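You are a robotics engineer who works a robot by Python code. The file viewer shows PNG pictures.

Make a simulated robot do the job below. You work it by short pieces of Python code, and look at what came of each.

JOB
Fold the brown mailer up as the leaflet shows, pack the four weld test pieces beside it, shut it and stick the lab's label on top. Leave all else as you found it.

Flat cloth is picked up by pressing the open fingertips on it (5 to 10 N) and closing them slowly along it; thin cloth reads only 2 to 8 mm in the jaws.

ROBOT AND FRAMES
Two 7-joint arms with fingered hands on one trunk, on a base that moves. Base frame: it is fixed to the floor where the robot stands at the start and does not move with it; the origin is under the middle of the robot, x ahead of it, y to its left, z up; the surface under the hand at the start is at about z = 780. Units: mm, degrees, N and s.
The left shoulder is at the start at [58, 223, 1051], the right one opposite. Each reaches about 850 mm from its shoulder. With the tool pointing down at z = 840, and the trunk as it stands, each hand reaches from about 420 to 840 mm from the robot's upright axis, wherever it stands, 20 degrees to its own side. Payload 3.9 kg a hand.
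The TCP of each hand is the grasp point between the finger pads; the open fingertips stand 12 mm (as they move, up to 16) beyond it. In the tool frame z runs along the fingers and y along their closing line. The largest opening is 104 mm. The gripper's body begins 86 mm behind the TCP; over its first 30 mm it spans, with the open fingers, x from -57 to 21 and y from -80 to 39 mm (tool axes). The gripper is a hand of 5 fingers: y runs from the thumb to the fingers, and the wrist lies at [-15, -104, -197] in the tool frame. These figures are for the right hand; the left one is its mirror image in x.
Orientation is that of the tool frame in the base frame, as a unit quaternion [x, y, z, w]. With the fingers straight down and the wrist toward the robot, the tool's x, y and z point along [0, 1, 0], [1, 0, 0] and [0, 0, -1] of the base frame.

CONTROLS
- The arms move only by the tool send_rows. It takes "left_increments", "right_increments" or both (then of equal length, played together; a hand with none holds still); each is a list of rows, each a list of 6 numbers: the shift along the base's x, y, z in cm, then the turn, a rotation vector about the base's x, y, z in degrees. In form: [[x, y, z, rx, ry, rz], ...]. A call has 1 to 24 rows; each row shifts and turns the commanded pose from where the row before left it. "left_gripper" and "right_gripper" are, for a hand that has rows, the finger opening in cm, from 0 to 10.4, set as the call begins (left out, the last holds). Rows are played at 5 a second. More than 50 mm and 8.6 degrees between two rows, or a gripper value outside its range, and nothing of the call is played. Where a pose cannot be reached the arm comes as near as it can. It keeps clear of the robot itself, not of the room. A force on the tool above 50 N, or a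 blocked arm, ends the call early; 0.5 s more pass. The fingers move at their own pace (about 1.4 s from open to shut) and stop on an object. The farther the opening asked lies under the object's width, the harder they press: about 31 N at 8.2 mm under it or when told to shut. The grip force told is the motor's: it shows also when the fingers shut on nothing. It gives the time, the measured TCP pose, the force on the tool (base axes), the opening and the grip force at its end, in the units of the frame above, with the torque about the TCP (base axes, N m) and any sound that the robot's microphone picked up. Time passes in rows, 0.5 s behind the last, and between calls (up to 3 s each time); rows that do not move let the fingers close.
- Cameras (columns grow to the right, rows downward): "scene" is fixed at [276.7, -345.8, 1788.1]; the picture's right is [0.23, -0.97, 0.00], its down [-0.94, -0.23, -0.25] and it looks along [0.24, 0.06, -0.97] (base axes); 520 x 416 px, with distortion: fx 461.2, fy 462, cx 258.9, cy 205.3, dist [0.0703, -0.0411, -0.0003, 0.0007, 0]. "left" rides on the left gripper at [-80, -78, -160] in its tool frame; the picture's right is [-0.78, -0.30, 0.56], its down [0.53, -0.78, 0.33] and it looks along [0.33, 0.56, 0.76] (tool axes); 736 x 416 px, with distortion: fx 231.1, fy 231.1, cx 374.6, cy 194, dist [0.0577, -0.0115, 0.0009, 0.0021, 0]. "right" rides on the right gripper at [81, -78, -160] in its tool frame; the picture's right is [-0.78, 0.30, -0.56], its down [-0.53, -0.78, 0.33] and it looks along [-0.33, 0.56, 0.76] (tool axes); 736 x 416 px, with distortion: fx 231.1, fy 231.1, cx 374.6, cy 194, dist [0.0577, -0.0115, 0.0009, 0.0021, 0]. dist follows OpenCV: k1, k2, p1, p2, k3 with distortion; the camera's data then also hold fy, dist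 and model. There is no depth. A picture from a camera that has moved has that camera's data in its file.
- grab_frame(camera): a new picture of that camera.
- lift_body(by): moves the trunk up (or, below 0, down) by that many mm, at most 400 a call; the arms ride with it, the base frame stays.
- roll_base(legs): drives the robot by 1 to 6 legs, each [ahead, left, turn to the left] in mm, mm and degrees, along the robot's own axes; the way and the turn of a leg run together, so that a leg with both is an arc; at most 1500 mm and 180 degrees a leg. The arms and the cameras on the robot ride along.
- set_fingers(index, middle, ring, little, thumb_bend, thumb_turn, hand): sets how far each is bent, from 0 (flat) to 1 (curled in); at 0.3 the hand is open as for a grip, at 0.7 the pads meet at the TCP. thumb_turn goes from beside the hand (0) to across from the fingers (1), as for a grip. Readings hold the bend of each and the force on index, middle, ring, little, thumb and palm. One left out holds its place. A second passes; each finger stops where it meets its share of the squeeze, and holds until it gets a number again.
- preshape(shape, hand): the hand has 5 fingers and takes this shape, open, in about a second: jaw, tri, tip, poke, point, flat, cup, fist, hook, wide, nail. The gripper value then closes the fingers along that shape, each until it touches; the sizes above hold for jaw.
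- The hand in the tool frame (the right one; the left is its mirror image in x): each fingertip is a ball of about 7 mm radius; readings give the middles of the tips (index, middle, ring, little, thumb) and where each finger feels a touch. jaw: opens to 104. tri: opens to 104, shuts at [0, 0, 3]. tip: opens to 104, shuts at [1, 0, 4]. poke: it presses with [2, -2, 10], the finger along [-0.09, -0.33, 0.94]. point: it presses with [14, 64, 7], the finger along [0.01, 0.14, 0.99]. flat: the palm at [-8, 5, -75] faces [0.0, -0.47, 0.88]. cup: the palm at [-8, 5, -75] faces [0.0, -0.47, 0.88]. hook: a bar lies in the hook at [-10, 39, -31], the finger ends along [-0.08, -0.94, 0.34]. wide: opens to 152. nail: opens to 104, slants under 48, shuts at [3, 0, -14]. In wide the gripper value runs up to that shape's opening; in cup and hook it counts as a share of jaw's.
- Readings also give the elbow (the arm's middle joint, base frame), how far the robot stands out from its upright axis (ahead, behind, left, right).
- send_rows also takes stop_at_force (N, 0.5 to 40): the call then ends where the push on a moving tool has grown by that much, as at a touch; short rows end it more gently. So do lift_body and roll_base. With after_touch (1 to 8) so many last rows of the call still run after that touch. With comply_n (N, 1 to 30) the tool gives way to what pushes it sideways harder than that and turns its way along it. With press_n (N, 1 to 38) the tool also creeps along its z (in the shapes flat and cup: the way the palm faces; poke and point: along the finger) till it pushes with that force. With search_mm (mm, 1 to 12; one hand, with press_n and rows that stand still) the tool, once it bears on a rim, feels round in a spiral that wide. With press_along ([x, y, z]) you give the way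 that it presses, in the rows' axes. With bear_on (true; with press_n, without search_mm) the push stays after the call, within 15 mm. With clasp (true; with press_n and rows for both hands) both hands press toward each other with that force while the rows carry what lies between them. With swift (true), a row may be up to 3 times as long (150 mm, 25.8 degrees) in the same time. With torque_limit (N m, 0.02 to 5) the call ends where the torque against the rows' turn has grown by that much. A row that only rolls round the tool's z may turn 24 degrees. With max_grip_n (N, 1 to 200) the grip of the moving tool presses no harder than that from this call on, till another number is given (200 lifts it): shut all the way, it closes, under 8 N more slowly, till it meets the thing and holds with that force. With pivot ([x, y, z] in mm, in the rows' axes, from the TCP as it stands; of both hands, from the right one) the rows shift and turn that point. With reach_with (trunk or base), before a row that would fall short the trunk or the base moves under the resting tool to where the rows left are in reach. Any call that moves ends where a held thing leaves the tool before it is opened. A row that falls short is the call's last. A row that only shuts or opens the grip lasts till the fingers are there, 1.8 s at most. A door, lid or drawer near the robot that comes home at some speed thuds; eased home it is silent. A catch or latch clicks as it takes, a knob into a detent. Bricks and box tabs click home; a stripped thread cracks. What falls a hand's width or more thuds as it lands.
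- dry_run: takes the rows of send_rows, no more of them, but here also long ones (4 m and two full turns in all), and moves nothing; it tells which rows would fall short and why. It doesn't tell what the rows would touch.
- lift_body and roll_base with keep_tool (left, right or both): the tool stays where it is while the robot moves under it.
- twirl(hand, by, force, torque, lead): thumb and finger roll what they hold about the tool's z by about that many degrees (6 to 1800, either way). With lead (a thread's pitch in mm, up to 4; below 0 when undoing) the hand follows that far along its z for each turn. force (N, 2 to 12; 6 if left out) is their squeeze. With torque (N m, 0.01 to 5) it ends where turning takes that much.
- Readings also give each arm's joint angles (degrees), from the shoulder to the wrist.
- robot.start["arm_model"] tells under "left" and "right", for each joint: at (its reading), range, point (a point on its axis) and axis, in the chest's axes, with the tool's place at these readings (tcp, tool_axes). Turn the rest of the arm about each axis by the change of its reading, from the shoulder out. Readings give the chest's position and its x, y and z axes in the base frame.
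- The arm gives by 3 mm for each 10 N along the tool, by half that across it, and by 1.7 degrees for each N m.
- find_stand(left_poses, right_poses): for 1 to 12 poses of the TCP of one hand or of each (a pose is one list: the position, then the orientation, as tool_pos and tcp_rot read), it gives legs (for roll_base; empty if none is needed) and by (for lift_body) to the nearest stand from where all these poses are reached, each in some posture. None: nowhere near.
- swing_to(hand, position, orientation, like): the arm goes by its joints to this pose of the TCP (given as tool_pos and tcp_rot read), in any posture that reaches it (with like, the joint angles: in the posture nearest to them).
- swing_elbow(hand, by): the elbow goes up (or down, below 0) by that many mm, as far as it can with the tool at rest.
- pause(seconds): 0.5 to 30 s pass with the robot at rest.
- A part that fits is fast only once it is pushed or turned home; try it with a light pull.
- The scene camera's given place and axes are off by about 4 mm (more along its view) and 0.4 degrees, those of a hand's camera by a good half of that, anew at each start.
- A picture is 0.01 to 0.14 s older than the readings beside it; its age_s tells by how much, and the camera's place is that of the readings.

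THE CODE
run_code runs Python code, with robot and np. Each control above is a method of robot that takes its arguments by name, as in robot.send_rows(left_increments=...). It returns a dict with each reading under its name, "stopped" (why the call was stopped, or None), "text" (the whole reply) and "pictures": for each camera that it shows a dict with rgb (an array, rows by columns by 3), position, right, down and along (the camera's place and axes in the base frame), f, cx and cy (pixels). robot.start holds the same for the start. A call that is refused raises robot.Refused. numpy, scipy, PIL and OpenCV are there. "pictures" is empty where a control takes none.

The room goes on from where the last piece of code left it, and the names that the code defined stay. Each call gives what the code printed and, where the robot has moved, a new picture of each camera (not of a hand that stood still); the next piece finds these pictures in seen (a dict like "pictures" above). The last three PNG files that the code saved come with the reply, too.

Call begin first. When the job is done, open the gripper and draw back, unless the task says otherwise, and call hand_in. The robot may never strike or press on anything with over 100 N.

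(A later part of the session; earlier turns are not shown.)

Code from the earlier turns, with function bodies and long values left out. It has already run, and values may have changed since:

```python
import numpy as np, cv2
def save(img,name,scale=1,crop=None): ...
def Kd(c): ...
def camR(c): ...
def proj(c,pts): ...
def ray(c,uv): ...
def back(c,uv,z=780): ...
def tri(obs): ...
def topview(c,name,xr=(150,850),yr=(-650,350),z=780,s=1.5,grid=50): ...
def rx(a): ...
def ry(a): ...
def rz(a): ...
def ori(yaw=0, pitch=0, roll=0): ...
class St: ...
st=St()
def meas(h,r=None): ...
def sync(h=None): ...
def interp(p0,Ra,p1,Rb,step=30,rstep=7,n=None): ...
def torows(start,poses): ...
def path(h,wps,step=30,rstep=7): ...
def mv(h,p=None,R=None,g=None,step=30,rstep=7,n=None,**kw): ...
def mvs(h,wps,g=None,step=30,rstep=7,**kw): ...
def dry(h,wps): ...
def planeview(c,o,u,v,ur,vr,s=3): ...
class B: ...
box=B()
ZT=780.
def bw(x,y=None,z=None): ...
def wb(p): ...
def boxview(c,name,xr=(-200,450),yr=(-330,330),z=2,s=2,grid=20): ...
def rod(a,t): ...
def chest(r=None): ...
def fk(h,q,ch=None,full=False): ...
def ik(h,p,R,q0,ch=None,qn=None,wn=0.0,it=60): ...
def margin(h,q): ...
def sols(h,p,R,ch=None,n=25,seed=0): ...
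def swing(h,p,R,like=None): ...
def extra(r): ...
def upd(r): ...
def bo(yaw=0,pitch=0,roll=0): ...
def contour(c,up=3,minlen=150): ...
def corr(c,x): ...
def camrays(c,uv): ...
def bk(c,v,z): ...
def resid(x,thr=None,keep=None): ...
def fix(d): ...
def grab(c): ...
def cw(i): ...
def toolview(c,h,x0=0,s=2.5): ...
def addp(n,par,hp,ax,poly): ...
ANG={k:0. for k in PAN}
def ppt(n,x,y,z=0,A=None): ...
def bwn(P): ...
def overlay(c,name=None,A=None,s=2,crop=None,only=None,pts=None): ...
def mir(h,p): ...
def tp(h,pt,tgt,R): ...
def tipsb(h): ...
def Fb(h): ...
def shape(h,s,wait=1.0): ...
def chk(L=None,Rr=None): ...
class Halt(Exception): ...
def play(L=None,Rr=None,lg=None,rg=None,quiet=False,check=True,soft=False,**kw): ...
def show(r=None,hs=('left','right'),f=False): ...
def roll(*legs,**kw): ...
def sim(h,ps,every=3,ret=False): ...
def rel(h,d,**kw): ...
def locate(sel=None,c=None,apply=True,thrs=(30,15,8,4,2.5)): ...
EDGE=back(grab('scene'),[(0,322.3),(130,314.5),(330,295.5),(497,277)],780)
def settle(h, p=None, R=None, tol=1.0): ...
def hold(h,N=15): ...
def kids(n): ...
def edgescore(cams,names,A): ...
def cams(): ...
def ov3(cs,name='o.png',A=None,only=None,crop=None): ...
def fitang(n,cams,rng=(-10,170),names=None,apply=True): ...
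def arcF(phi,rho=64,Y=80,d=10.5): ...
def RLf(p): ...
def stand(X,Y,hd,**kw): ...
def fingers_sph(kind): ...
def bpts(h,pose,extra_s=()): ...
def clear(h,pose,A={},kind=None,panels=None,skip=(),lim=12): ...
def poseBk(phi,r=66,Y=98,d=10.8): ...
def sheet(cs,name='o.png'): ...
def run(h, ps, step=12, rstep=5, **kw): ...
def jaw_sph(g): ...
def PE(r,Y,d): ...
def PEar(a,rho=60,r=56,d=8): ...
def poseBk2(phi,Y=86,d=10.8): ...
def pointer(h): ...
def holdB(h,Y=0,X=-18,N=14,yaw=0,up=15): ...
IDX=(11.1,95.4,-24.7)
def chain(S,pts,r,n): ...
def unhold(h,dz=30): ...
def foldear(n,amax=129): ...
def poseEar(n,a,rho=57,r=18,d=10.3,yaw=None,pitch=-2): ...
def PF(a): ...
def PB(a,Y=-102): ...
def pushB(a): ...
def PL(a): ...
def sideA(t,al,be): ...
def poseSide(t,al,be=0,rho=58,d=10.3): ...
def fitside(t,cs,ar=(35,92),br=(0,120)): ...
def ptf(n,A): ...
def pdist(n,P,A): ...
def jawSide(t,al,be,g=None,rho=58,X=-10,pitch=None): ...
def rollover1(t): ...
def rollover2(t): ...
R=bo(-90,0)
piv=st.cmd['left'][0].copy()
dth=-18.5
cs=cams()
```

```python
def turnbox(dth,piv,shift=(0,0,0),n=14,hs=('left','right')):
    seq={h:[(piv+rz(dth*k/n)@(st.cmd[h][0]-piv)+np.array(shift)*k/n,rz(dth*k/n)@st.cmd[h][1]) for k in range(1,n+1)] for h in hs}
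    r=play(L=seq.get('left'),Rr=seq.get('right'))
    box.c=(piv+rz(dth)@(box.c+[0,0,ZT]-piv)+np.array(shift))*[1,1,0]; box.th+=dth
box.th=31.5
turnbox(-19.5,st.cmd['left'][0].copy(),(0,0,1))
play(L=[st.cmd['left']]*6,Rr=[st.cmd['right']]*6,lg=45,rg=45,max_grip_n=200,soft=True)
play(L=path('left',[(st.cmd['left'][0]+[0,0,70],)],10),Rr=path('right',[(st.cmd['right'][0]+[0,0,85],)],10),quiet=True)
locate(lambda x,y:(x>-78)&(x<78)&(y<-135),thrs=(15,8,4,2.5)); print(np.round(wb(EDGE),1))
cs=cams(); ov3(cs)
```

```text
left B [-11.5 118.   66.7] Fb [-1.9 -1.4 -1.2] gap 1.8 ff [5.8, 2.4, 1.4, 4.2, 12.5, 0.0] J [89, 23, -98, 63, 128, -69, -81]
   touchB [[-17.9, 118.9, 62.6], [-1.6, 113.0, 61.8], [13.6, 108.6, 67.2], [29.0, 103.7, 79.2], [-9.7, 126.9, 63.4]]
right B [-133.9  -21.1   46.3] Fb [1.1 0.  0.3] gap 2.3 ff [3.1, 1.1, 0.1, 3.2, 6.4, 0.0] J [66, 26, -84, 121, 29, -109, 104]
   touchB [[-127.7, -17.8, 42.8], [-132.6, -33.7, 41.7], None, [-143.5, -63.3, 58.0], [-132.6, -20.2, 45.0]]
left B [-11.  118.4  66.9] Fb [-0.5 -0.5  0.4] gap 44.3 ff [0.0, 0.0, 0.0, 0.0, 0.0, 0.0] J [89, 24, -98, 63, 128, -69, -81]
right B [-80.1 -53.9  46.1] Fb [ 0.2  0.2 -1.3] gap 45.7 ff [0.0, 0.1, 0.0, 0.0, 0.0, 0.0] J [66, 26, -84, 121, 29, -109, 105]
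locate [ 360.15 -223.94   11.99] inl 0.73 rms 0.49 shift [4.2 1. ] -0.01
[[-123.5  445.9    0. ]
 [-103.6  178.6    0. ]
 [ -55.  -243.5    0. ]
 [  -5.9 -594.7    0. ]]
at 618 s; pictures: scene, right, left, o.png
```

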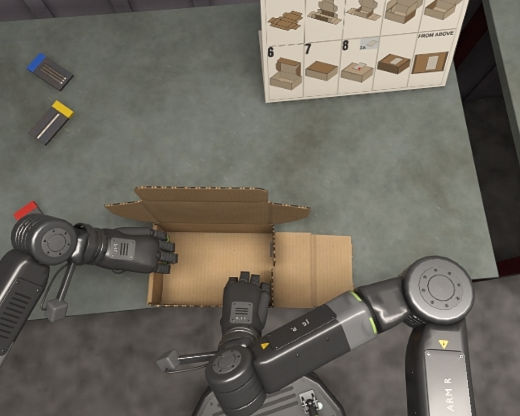

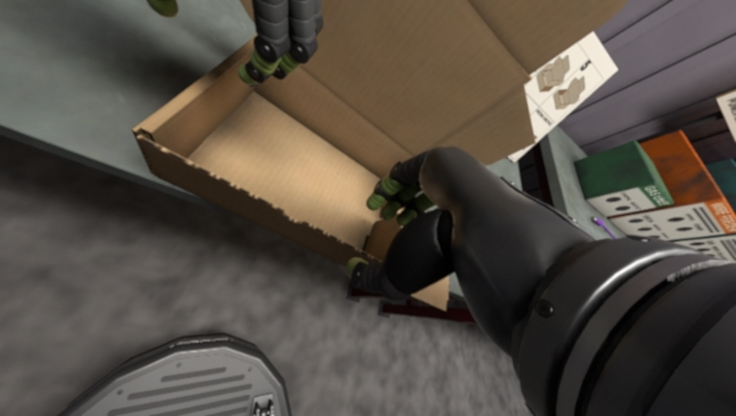

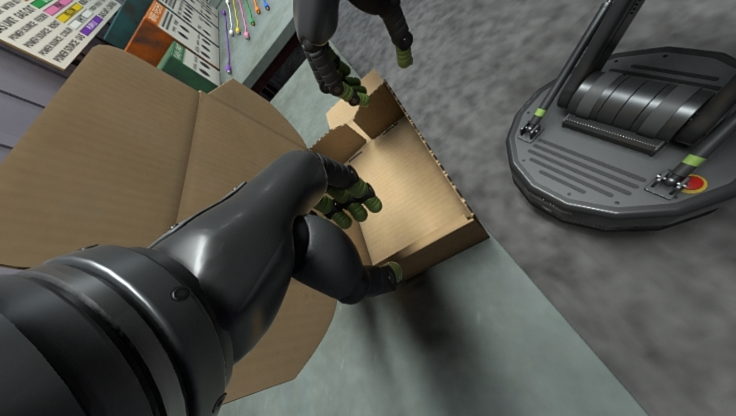

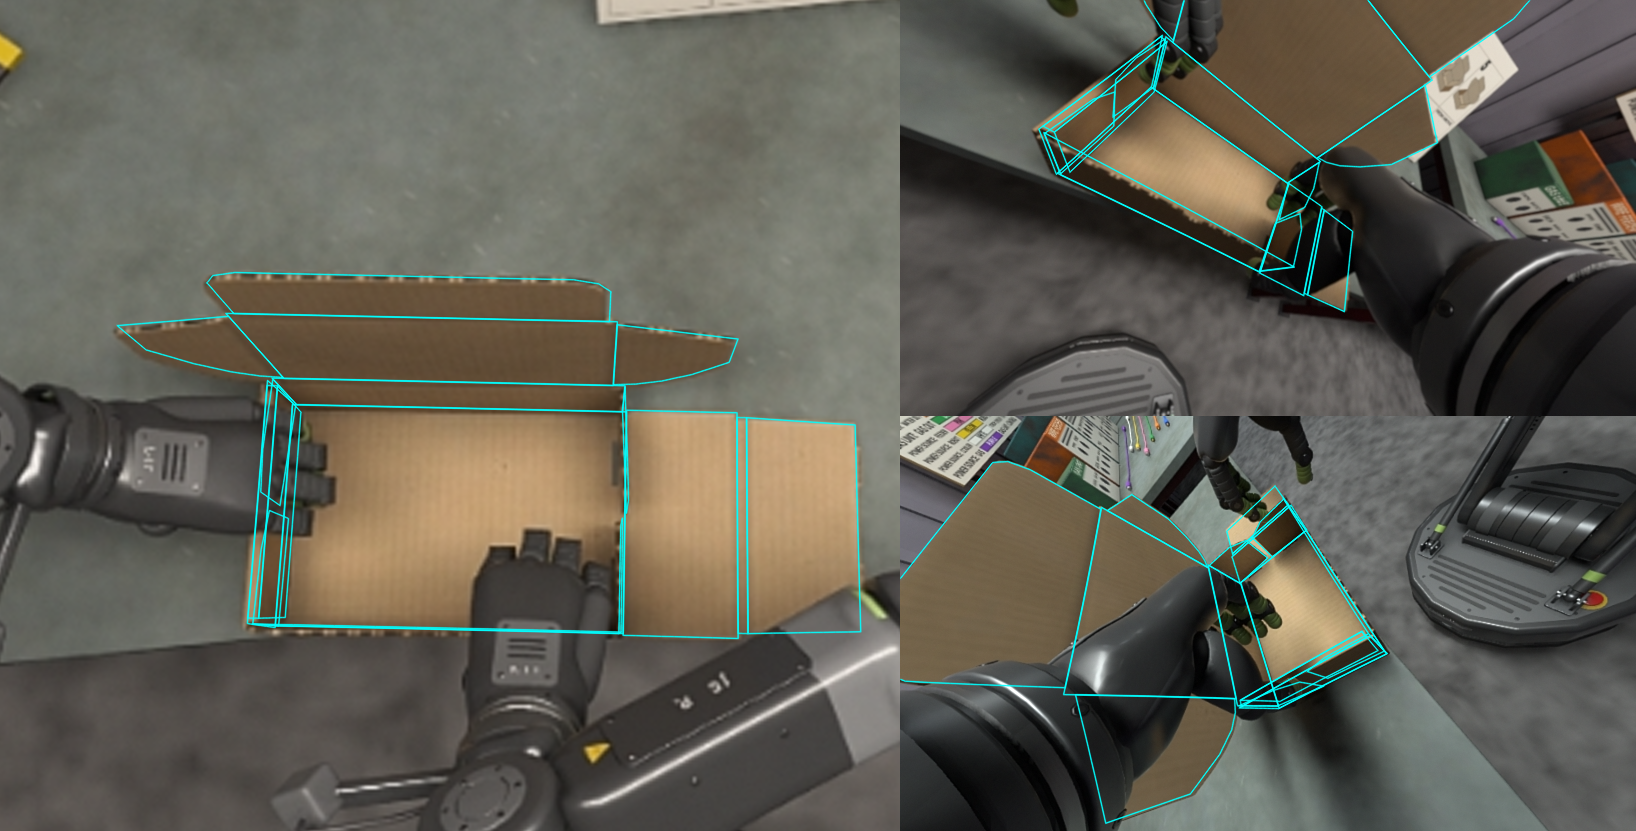

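```python
play(L=path('left',[(bw(-60,200,180),bo(-50,0)),(bw(-150,190,180),bo(-10,0))],25),Rr=path('right',[(bw(-70,-100,170),bo(10,0)),(bw(-90,-220,170),bo(35,0))],25),quiet=True)
stand(-540,-46,0); show()
pointer('right')
locate(lambda x,y:(x>-78)&(x<78)&(y<-135),thrs=(8,4,2.5))
cs=cams(); fitang('F',cs,(78,95),['F']); fitang('Bk',cs,(80,96),['Bk','lid','tuck','wR','wL']); fitang('eFR',cs,(70,105)); fitang('eBR',cs,(70,105)); ov3(cs)
```

```text
DRY: right hand would fall short: row 7, 8 (row 7: joint 4 at its end (1 is at the shoulder); short by 10.0 mm and 2.0 degrees; the last pose is in reach with the trunk moved by 50.0 mm; with reach_with the robot looks for a place from which the rows are in reach)
left fingertips at the last pose, as now bent (base frame): [[205.0, -75.0, 956.0], [205.0, -58.0, 956.0], [204.0, -42.0, 960.0], [206.0, -26.0, 973.0], [144.0, -71.0, 957.0]]
right fingertips at the last pose, as now bent (base frame): [[333.0, -432.0, 946.0], [345.0, -444.0, 947.0], [357.0, -454.0, 950.0], [370.0, -463.0, 962.0], [297.0, -480.0, 947.0]]
Traceback (most recent call last):
  File "code80", line 2, in <module>
    play(L=path('left',[(bw(-60,200,180),bo(-50,0)),(bw(-150,190,180),bo(-10,0))],25),Rr=path('right',[(bw(-70,-100,170),bo(10,0)),(bw(-90,-220,170),bo(35,0))],25),quiet=True)
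    ~~~~^^^^^^^^^^^^^^^^^^^^^^^^^^^^^^^^^^^^^^^^^^^^^^^^^^^^^^^^^^^^^^^^^^^^^^^^^^^^^^^^^^^^^^^^^^^^^^^^^^^^^^^^^^^^^^^^^^^^^^^^^^^^^^^^^^^^^^^^^^^^^^^^^^^^^^^^^^^^^^^^^^^^^^^
  File "code21", line 13, in play
    if check and not chk(L,Rr): raise Halt('dry run failed')
                                ^^^^^^^^^^^^^^^^^^^^^^^^^^^^
Halt: dry run failed
at 618 s; pictures: scene
```

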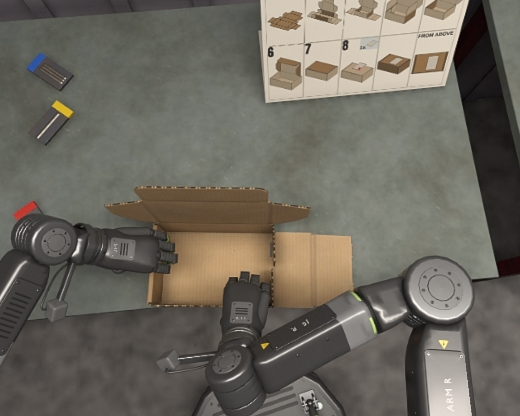

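```python
stand(-540,-46,0,keep_tool='both'); show()
play(L=path('left',[(bw(-40,150,160),bo(-60,0)),(bw(-110,120,160),bo(-15,0))],25),Rr=path('right',[(bw(-70,-100,170),bo(10,0)),(bw(-90,-240,170),bo(30,0))],25),quiet=True)
pointer('right')
locate(lambda x,y:(x>-78)&(x<78)&(y<-135),thrs=(8,4,2.5))
cs=cams(); fitang('F',cs,(78,95),['F']); fitang('Bk',cs,(80,96),['Bk','lid','tuck','wR','wL']); fitang('eFR',cs,(70,105)); fitang('eBR',cs,(70,105)); ov3(cs)
```

```text
robot [-163.8, -377.9, 12.3] [-545.  -42.    0.] None
left B [-13.9 119.9 135.6] Fb [ 0.4 -0.2 -0.2] gap 44.3 ff [0.0, 0.1, 0.1, 0.0, 0.0, 0.1] J [97, 41, -100, 78, 127, -64, -64]
right B [-84.1 -51.5 130.4] Fb [ 0.1  0.4 -0.1] gap 45.7 ff [0.0, 0.1, 0.0, 0.1, 0.0, 0.0] J [88, 22, -88, 113, 48, -93, 91]
SOUND heard click, click
right [[11.9, 95.6, -24.9], [-10.0, -7.2, -58.4], [-24.6, -9.5, -63.3], [-36.9, -10.6, -67.4], [18.4, 30.6, -27.3]] [0.01, 1.0, 1.0, 1.0, 0.98, 0.87]
locate [ 358.59 -224.26   12.27] inl 0.72 rms 0.43 shift [-1.6  0. ] 0.28
fit F [(87, 3853)]
fit Bk [(89, 9192), (96, 6697), (83, 6422)]
fit eFR [(94, 2281), (104, 1415), (72, 1216)]
fit eBR [(89, 2170), (96, 1626), (75, 1429)]
at 630 s; pictures: scene, right, left, o.png
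```

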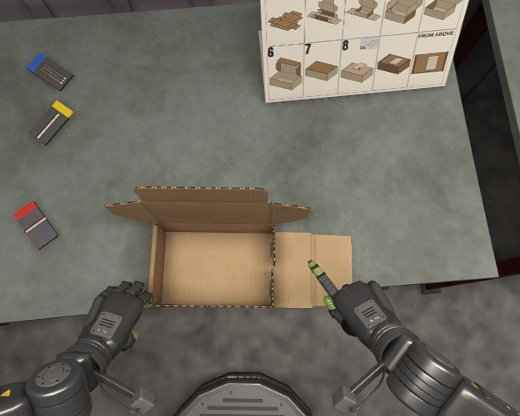

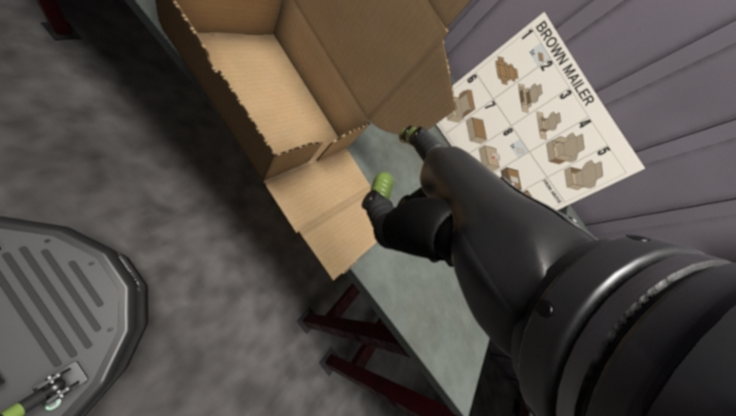

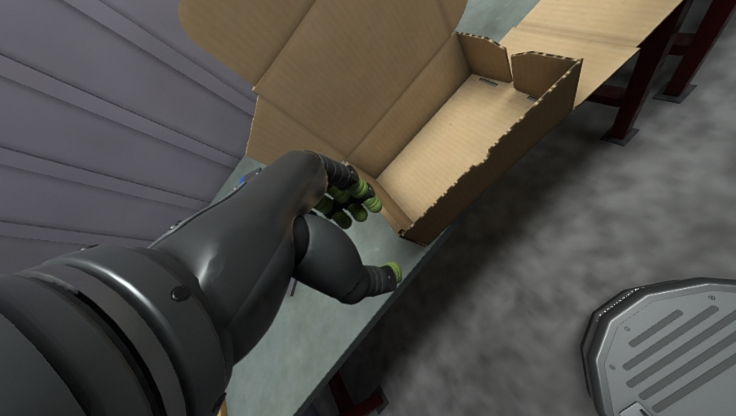

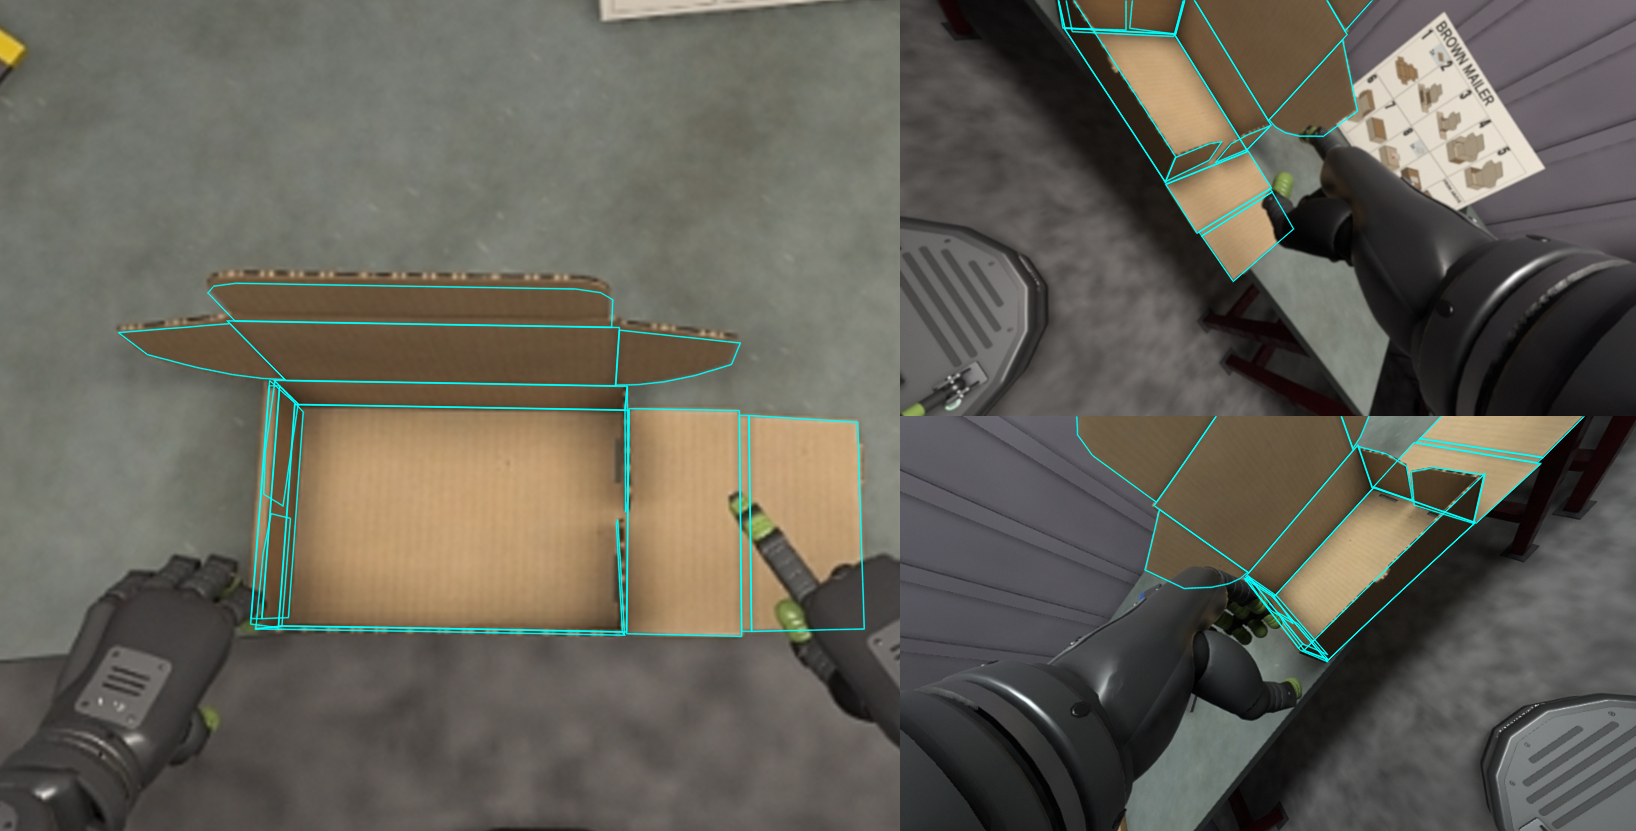

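```python
def upd(r):
    rr={k:v for k,v in st.r.items() if 'touch' not in k and 'heard' not in k}; rr.update(r); st.r=rr; return r
box.c=np.array([359.2,-223.6,0]); box.th=12.1; ANG['Bk']=88.5
run('left',[tp('left',(-11,59,4),(-22,42,125),bo(0,-2))],step=25,quiet=True,lg=104)
holdB('left',42,X=-22,N=16)
def poseSide(t,al,be=0,rho=58,d=8.9):
    s=1 if t=='L' else -1; h='left' if s>0 else 'right'
    X=np.interp(al,[8,40,70],[-54,-38,-22]); yaw=np.interp(al,[8,30,60,88],[-10,-35,-70,-80])
    pitch=np.interp(al+be,[25,88,133,190],[27,15,0,-22])
    return tp(h,IDX,ppt('i'+t,X,s*(211+rho),-d,sideA(t,al,be)),bo(yaw*s,pitch))
R1=bo(10,27)
run('right',[tp('right',IDX,(-40,-290,150),bo(15,5)),tp('right',IDX,(-100,-285,60),bo(12,15)),tp('right',IDX,(-100,-278,20),R1),tp('right',IDX,(-90,-277,-15),R1),tp('right',IDX,(-65,-277,-15),R1)],step=15,quiet=True); settle('right'); print(tipsb('right')[0])
run('right',[tp('right',IDX,(-64,-277,6),R1),tp('right',IDX,(-60,-274,12),R1)],step=4)
run('right',[poseSide('R',a) for a in np.arange(12,61,4)],step=10)
cs=cams(); ANG.update(sideA('R',60,0)); ov3(cs); show(f=True)
```

```text
off cmd left [-0.4 -4.7 -0.9] 0.1
  | stopped in row 7 (left hand): the force on the tool changed by as much as was asked; the commanded pose now lies on the row's line, as far along as the tool got
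STOPPED: stopped in row 7 (left hand): the force on the tool changed by as much as was asked; the c
left B [-81.6  30.7  16.5] Fb [-0.2  0.6  0.3] gap 97.7 ff [0.1, 0.7, 0.0, 0.0, 0.0, 0.0] J [96, 26, -120, 112, 42, -66, 105]
   touchB [None, [-19.8, 38.6, 1.9], None, None, None]
left B [-80.1  30.   14.9] Fb [-5.5  2.4 17.6] gap 97.4 ff [0.0, 17.2, 0.0, 0.0, 0.0, 0.0] J [95, 26, -120, 112, 39, -68, 107]
   touchB [None, [-19.0, 40.1, 3.0], None, None, None]
[ -67.5 -275.5  -14.3]
right B [-131.4 -298.4  -52.8] Fb [0.3 0.  0.3] gap 50.6 ff [0.4, 0.1, 0.1, 0.1, 0.0, 0.1] J [46, 68, -98, 118, -40, -49, 113]
   touchB [[-71.3, -274.6, 20.3], None, None, None, None]
right B [ -43.4 -284.4   65.7] Fb [ 0.6 -0.7 -0.8] gap 56.5 ff [0.6, 0.1, 0.0, 0.0, 0.0, 0.1] J [50, 60, -54, 88, -59, 53, 112]
   touchB [[-23.8, -194.8, 133.4], None, None, None, None]
left B [-80.2  30.4  14.6] Fb [-2.9  1.7 16.2] gap 97.1 ff [0.0, 16.2, 0.1, 0.1, 0.0, 0.1] J [95, 26, -120, 112, 38, -68, 107]
   tipsB [[-21.6, 24.8, 11.5], [-21.2, 41.8, 11.1], [-21.5, 58.5, 14.7], [-25.0, 74.3, 33.7], [-140.5, 29.3, 13.3]] elb [-211.  309.  358.]
   touchB [None, [-18.7, 40.3, 3.6], None, None, None]
right B [ -43.4 -284.4   65.7] Fb [ 0.6 -0.7 -0.8] gap 56.5 ff [0.6, 0.1, 0.0, 0.0, 0.0, 0.1] J [50, 60, -54, 88, -59, 53, 112]
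   tipsB [[-22.3, -203.0, 130.0], [-43.6, -313.2, 118.0], [-31.2, -321.8, 121.9], [-20.6, -328.4, 125.4], [-54.2, -260.0, 101.8]] elb [-375. -539.  242.]
   touchB [[-23.8, -194.8, 133.4], None, None, None, None]
at 655 s; pictures: scene, right, left, o.png
```

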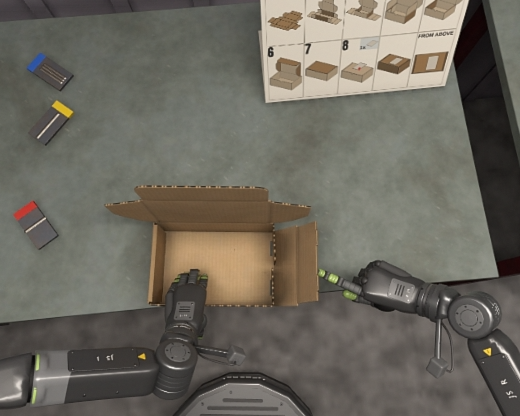

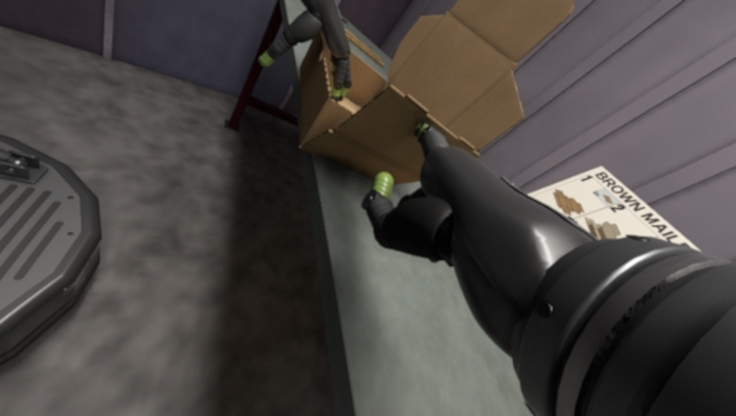

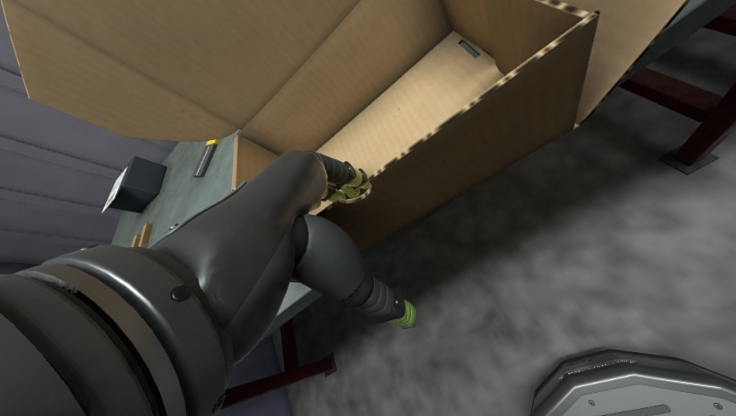

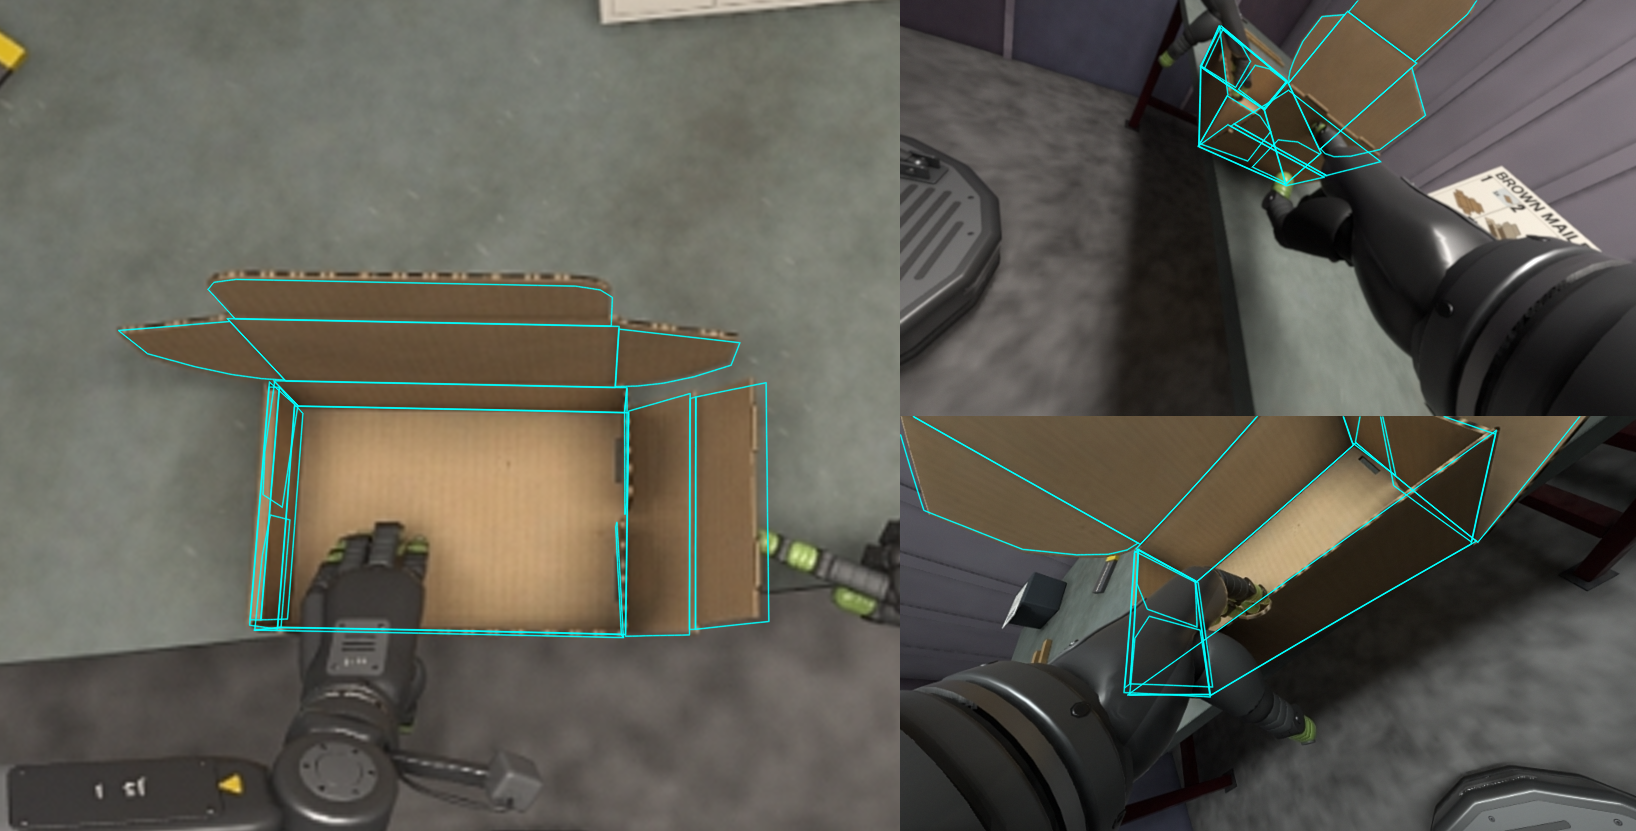

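```python
run('right',[poseSide('R',a) for a in list(np.arange(64,89,4))+[90]],step=8)
r=run('right',[poseSide('R',90,b) for b in np.arange(5,51,5)],step=6)
c1=cams(); ANG.update(sideA('R',90,48)); ov3(c1,'o1.png')
if np.linalg.norm(Fb('right'))>6: raise Halt('force')
run('right',[poseSide('R',90,b) for b in np.arange(55,101,5)],step=6)
run('right',[poseSide('R',90,b) for b in np.arange(94,40,-8)]+[poseSide('R',a,b) for a,b in ((80,42),(70,42),(60,42),(52,42))],step=8); upd(robot.pause(seconds=1))
cs=cams(); fitside('R',cs,(50,80),(40,80)); ov3(cs)
```

```text
right B [ -26.9 -219.5   99.6] Fb [-0.7 -0.7  1. ] gap 54.3 ff [0.5, 0.1, 0.1, 0.1, 0.1, 0.0] J [63, 49, -60, 84, -68, 63, 120]
   touchB [[-38.5, -119.8, 155.1], None, None, None, None]
right B [ -26.5 -178.7  113.4] Fb [-0.8 -1.5  0.6] gap 52.8 ff [1.6, 0.1, 0.0, 0.0, 0.0, 0.1] J [75, 41, -69, 87, -83, 70, 141]
   touchB [[-29.9, -72.5, 133.1], None, None, None, None]
right B [ -26.3 -157.    98.4] Fb [1.7 1.5 2. ] gap 46.6 ff [2.0, 0.0, 0.1, 0.0, 0.1, 0.1] J [82, 29, -79, 81, -93, 81, 151]
   touchB [[-22.9, -63.6, 76.5], None, None, None, None]
right B [ -64.  -261.    84.8] Fb [-0.2  0.1  0.3] gap 50.9 ff [0.1, 0.0, 0.1, 0.0, 0.1, 0.1] J [56, 65, -62, 103, -78, 44, 142]
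[(4761, np.float64(66.0), np.float64(55.0)), (4532, np.float64(66.0), np.float64(58.0)), (4340, np.float64(68.0), np.float64(52.0)), (4262, np.float64(66.0), np.float64(52.0))]
at 673 s; pictures: scene, right, o1.png, o.png
```

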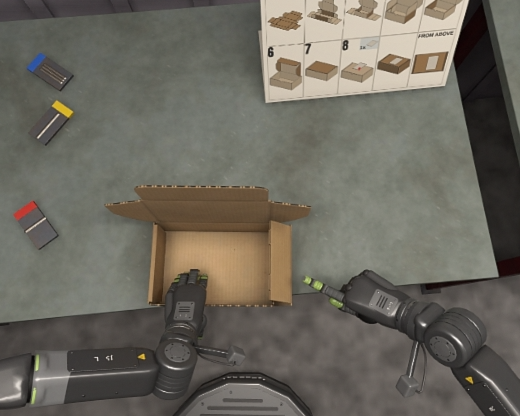

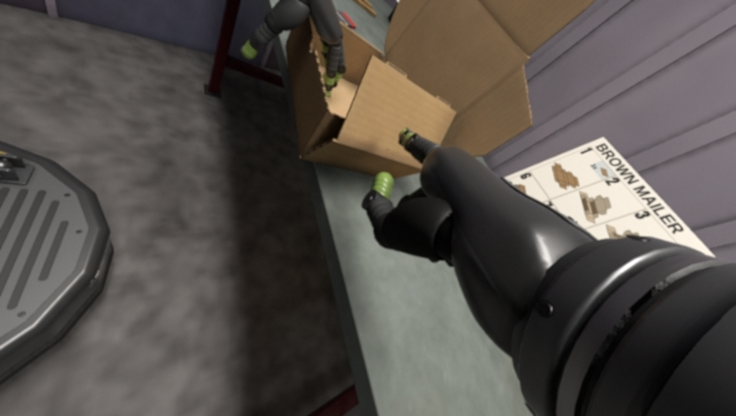

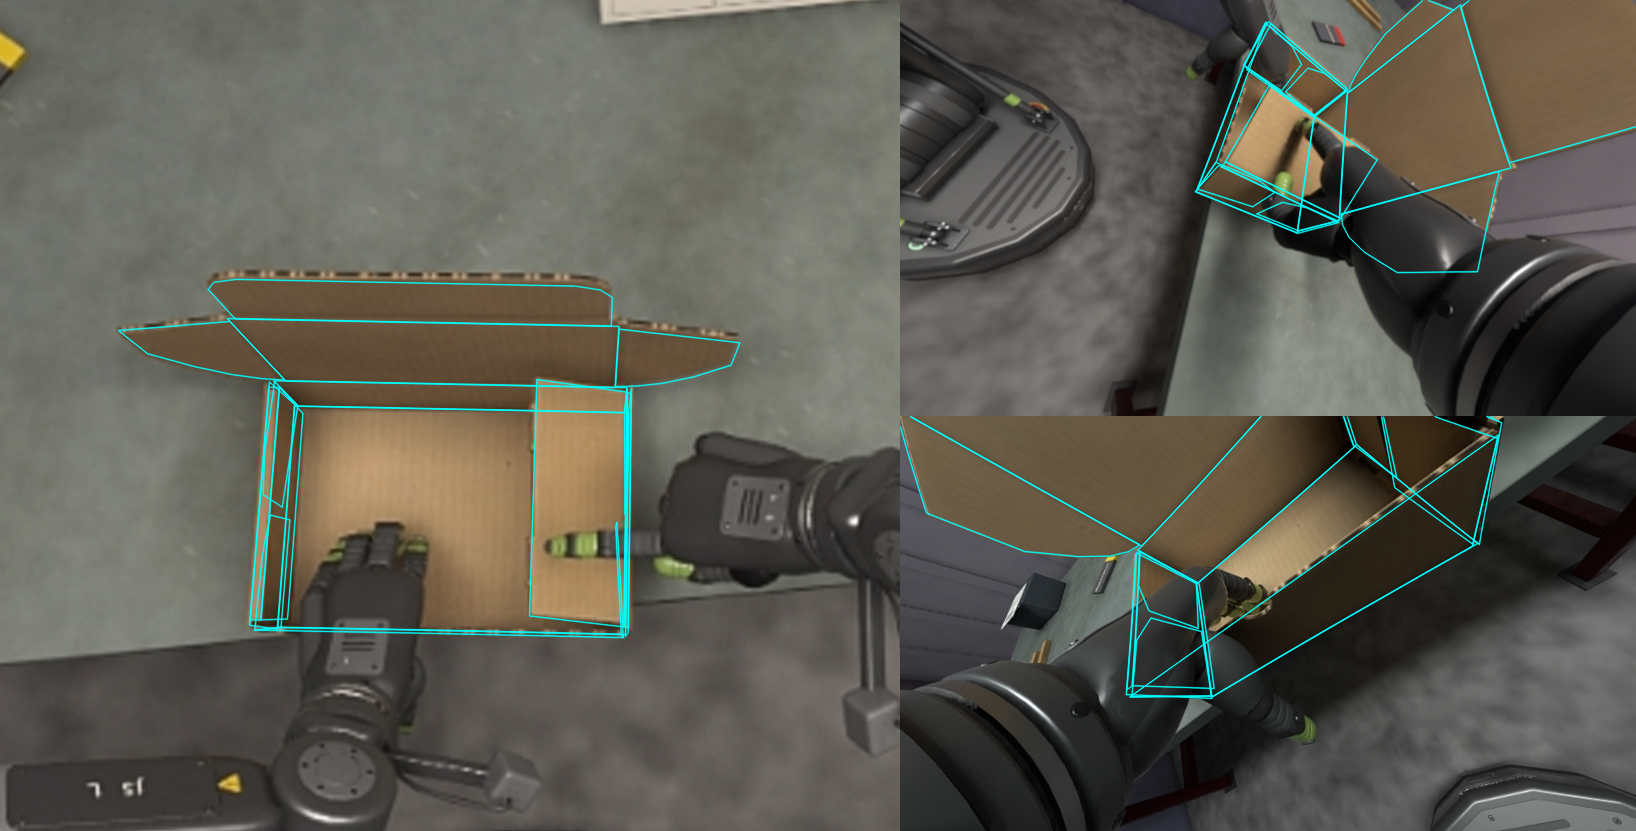

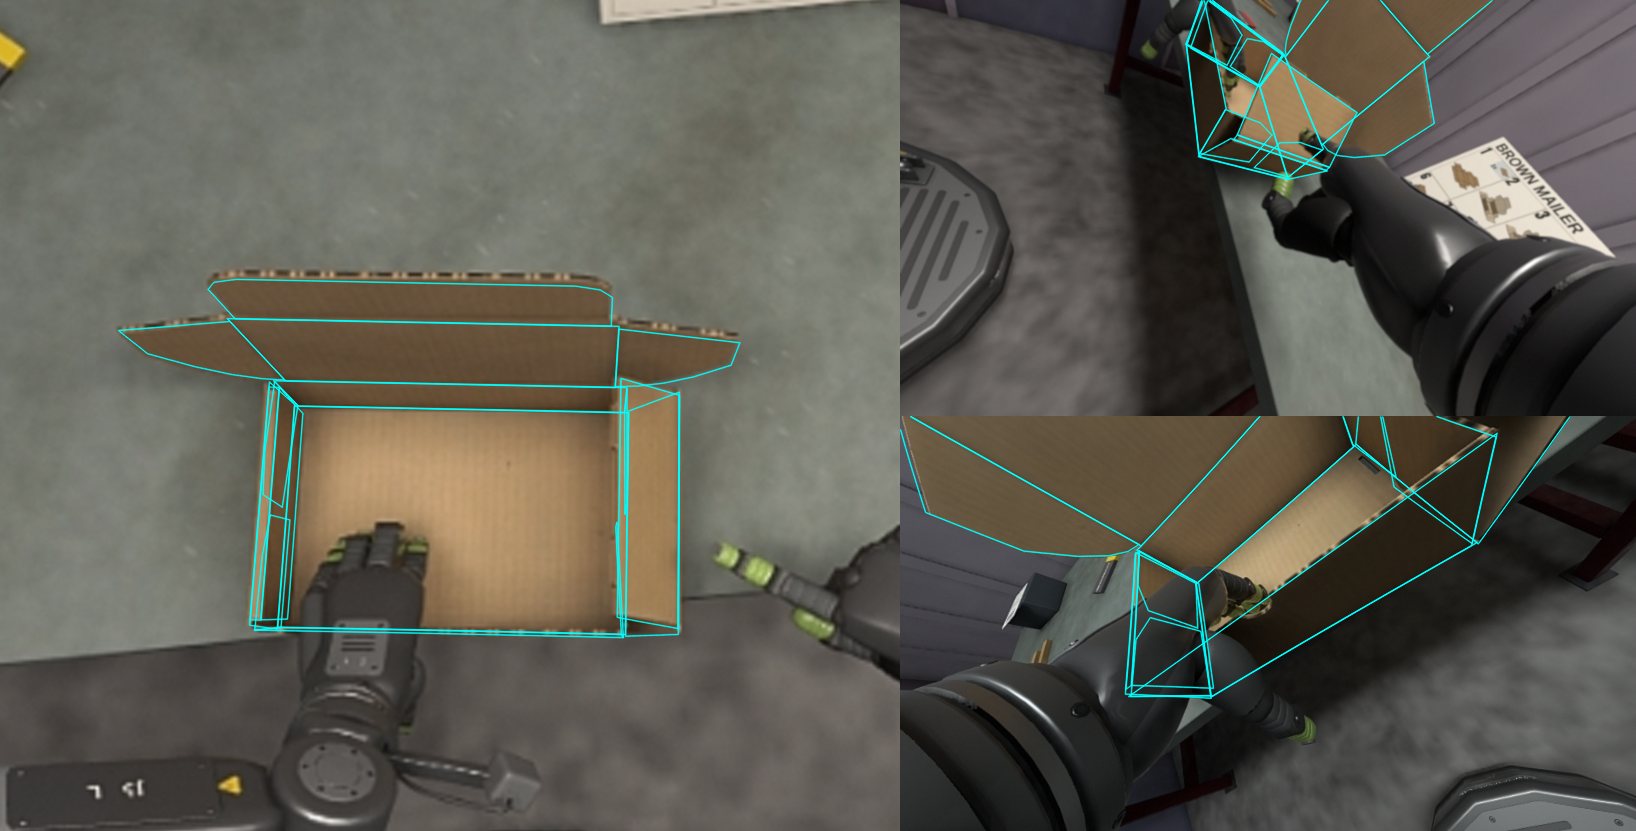

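```python
run('right',[(bw(-40,-290,150),bo(75,20))],step=25,quiet=True)
shape('right','jaw',0.5)
w=jawSide('R',52,48,g=90,pitch=22)[0]; w=(w[0]+[0,0,15],w[1])
run('right',[w],step=20,rg=90,quiet=True); settle('right')
def rollover1(t,pre=((60,50),(66,55),(78,57),(89,60),(90,75),(90,88))):
    h='left' if t=='L' else 'right'; gk='lg' if t=='L' else 'rg'
    run(h,[jawSide(t,al,be,g=90,pitch=24)[0] for al,be in pre],step=5)
    w,g,pi=jawSide(t,90,90); run(h,[w+(5,)],**{gk:g+3})
    for be in (105,120,135):
        w,g,pi=jawSide(t,90,be); run(h,[w+(5,)],**{gk:g}); 
        if np.linalg.norm(Fb(h))>9: raise Halt('force')
rollover1('R')
cs=cams(); fitside('R',cs,(80,93),(120,150)); ov3(cs)
```

```text
right B [ -11.2 -110.7   82.6] Fb [0.3 0.3 2. ] gap 89.7 ff [0.1, 1.0, 0.0, 0.1, 0.0, 0.0] J [62, 33, -60, 72, -62, 64, 109]
   touchB [None, [-0.7, -56.1, 94.0], None, None, None]
right B [ -11.7 -100.2   86.5] Fb [ 0.6 -0.   0. ] gap 67.1 ff [0.1, 0.8, 0.0, 0.1, 0.0, 0.1] J [63, 32, -60, 72, -63, 63, 110]
   touchB [None, [-5.1, -57.8, 92.1], None, None, None]
right B [-10.8 -96.1  78.6] Fb [-0.8 -0.2  1.8] gap 60.2 ff [0.1, 1.4, 0.1, 0.0, 0.0, 0.0] J [69, 31, -67, 74, -72, 63, 120]
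   touchB [None, [-0.9, -57.5, 75.3], None, None, None]
right B [-11.8 -96.5  69.9] Fb [-0.4 -2.   2.3] gap 49.9 ff [0.1, 1.2, 0.0, 0.0, 2.2, 0.1] J [74, 28, -74, 74, -80, 66, 128]
   touchB [None, [-0.7, -65.5, 59.6], None, None, [-11.9, -125.1, 66.1]]
right B [ -12.4 -100.3   56. ] Fb [-0.3 -0.3  2.1] gap 47.1 ff [0.8, 1.2, 0.1, 0.1, 1.2, 0.1] J [73, 28, -74, 74, -80, 65, 127]
   touchB [[-18.2, -73.0, 47.3], [-0.2, -69.3, 44.4], None, None, [-11.9, -125.7, 52.7]]
[(3890, np.float64(90.0), np.float64(129.0)), (3844, np.float64(90.0), np.float64(120.0)), (3831, np.float64(90.0), np.float64(126.0)), (3801, np.float64(90.0), np.float64(123.0))]
at 694 s; pictures: scene, right, o.png
```

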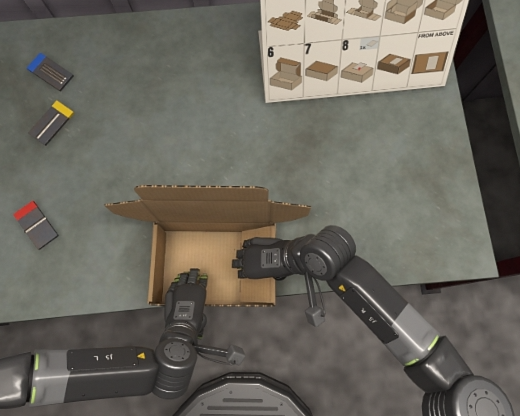

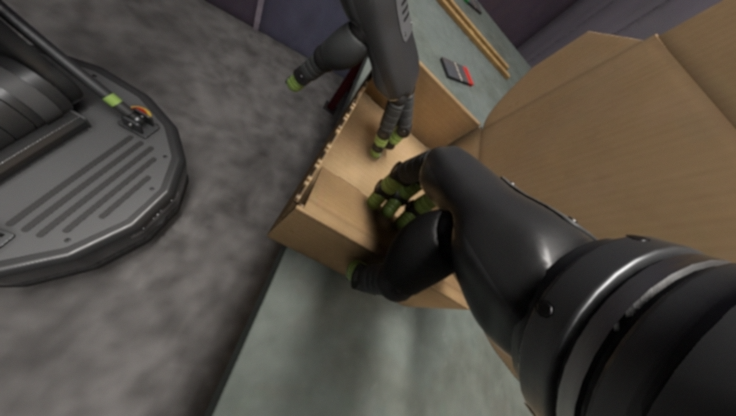

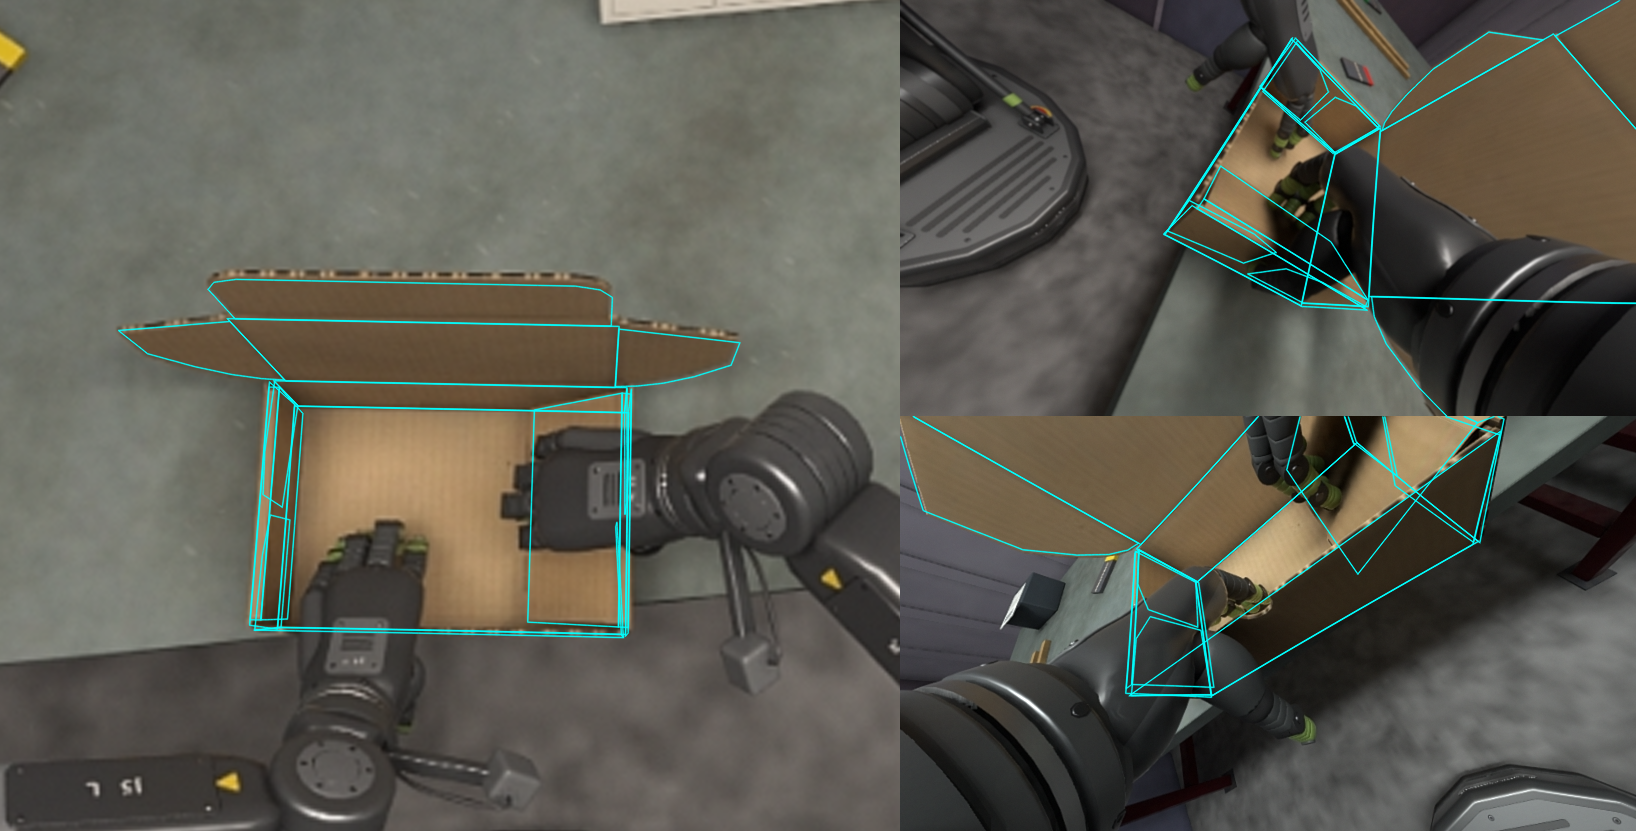

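```python
R=bo(90,0)
for be in (148,160):
    w,g,pi=jawSide('R',90,be); r=run('right',[w+(5,)],rg=g,max_grip_n=12)
r=run('right',[(bw(-10,-114.5,34),R,5)],rg=18,max_grip_n=12)
r=run('right',[(bw(-10,-118.5,34),R,7)],rg=0,max_grip_n=28); show(f=True)
```

```text
right B [ -12.4 -107.1   46.5] Fb [ 0.7 -1.7  2.9] gap 36.8 ff [1.6, 0.4, 0.1, 0.0, 2.4, 0.0] J [72, 28, -74, 73, -80, 65, 126]
   touchB [[-17.5, -87.1, 39.2], [-0.8, -86.4, 39.9], None, None, [-12.5, -125.3, 44.2]]
  off cmd right [-1.9 -2.5  2.6] 0.4
right B [ -11.6 -109.3   39.4] Fb [-0.6 -0.4  2.2] gap 30.5 ff [1.2, 0.3, 0.1, 0.0, 1.4, 0.0] J [72, 28, -74, 73, -80, 65, 125]
   touchB [[-17.2, -93.7, 34.2], None, None, None, [-11.8, -124.3, 37.6]]
right B [ -12.4 -113.    38.2] Fb [1.8 3.  1.7] gap 24.1 ff [7.1, 3.3, 0.5, 0.1, 8.6, 0.1] J [71, 29, -74, 73, -80, 65, 124]
   touchB [[-17.8, -98.7, 33.2], [-1.4, -98.9, 32.8], [15.1, -99.6, 35.8], None, [-12.6, -124.8, 36.3]]
  off cmd right [-2.6  1.   4.2] 0.5
right B [ -10.8 -116.5   37.3] Fb [1.1 3.4 3.3] gap 17.4 ff [14.7, 6.4, 2.6, 0.0, 21.2, 0.0] J [71, 29, -74, 73, -80, 65, 124]
   touchB [[-18.9, -104.9, 33.4], [-0.8, -104.6, 33.6], [15.6, -104.8, 37.0], None, [-11.1, -125.4, 35.3]]
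left B [-80.1  30.8  14.5] Fb [-3.3  0.4 15.6] gap 96.9 ff [0.0, 15.5, 0.1, 0.0, 0.0, 0.0] J [95, 26, -120, 112, 38, -68, 106]
   tipsB [[-21.6, 25.0, 11.4], [-21.1, 41.6, 10.9], [-21.3, 58.7, 14.6], [-24.8, 74.5, 33.6], [-140.4, 29.9, 13.2]] elb [-214.  307.  355.]
   touchB [None, [-17.6, 41.2, 3.7], None, None, None]
right B [ -10.8 -116.5   37.3] Fb [1.1 3.4 3.3] gap 17.4 ff [14.7, 6.4, 2.6, 0.0, 21.2, 0.0] J [71, 29, -74, 73, -80, 65, 124]
   tipsB [[-18.4, -100.7, 33.4], [-1.4, -99.7, 34.7], [15.9, -100.6, 37.4], [31.0, -102.4, 49.9], [-11.6, -130.1, 35.8]] elb [-236. -408.  250.]
   touchB [[-18.9, -104.9, 33.4], [-0.8, -104.6, 33.6], [15.6, -104.8, 37.0], None, [-11.1, -125.4, 35.3]]
at 702 s; pictures: scene, right
```

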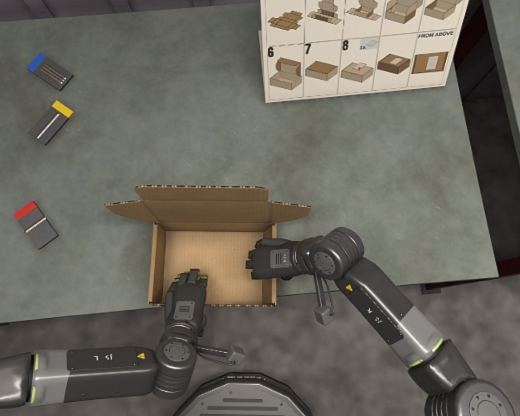

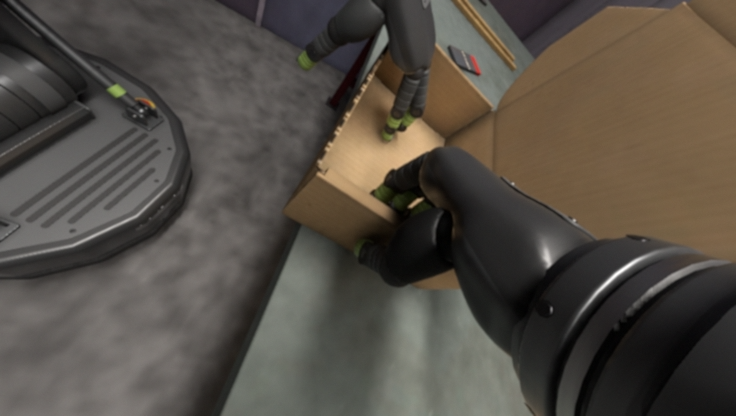

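```python
r=run('right',[(bw(-10,-118.5,37.5),R,8)],rg=0,max_grip_n=200); print(r['right_gripper_force'])
```

```text
right B [ -12.7 -118.5   36.9] Fb [ 0.1 -1.6  0.4] gap 11.0 ff [13.8, 5.3, 1.6, 0.0, 22.2, 0.0] J [71, 30, -74, 73, -80, 65, 124]
   touchB [[-13.4, -112.6, 35.1], [-2.3, -111.9, 35.4], [14.9, -113.0, 37.8], None, [-13.4, -123.1, 35.7]]
31.0
at 706 s; pictures: scene, right
```

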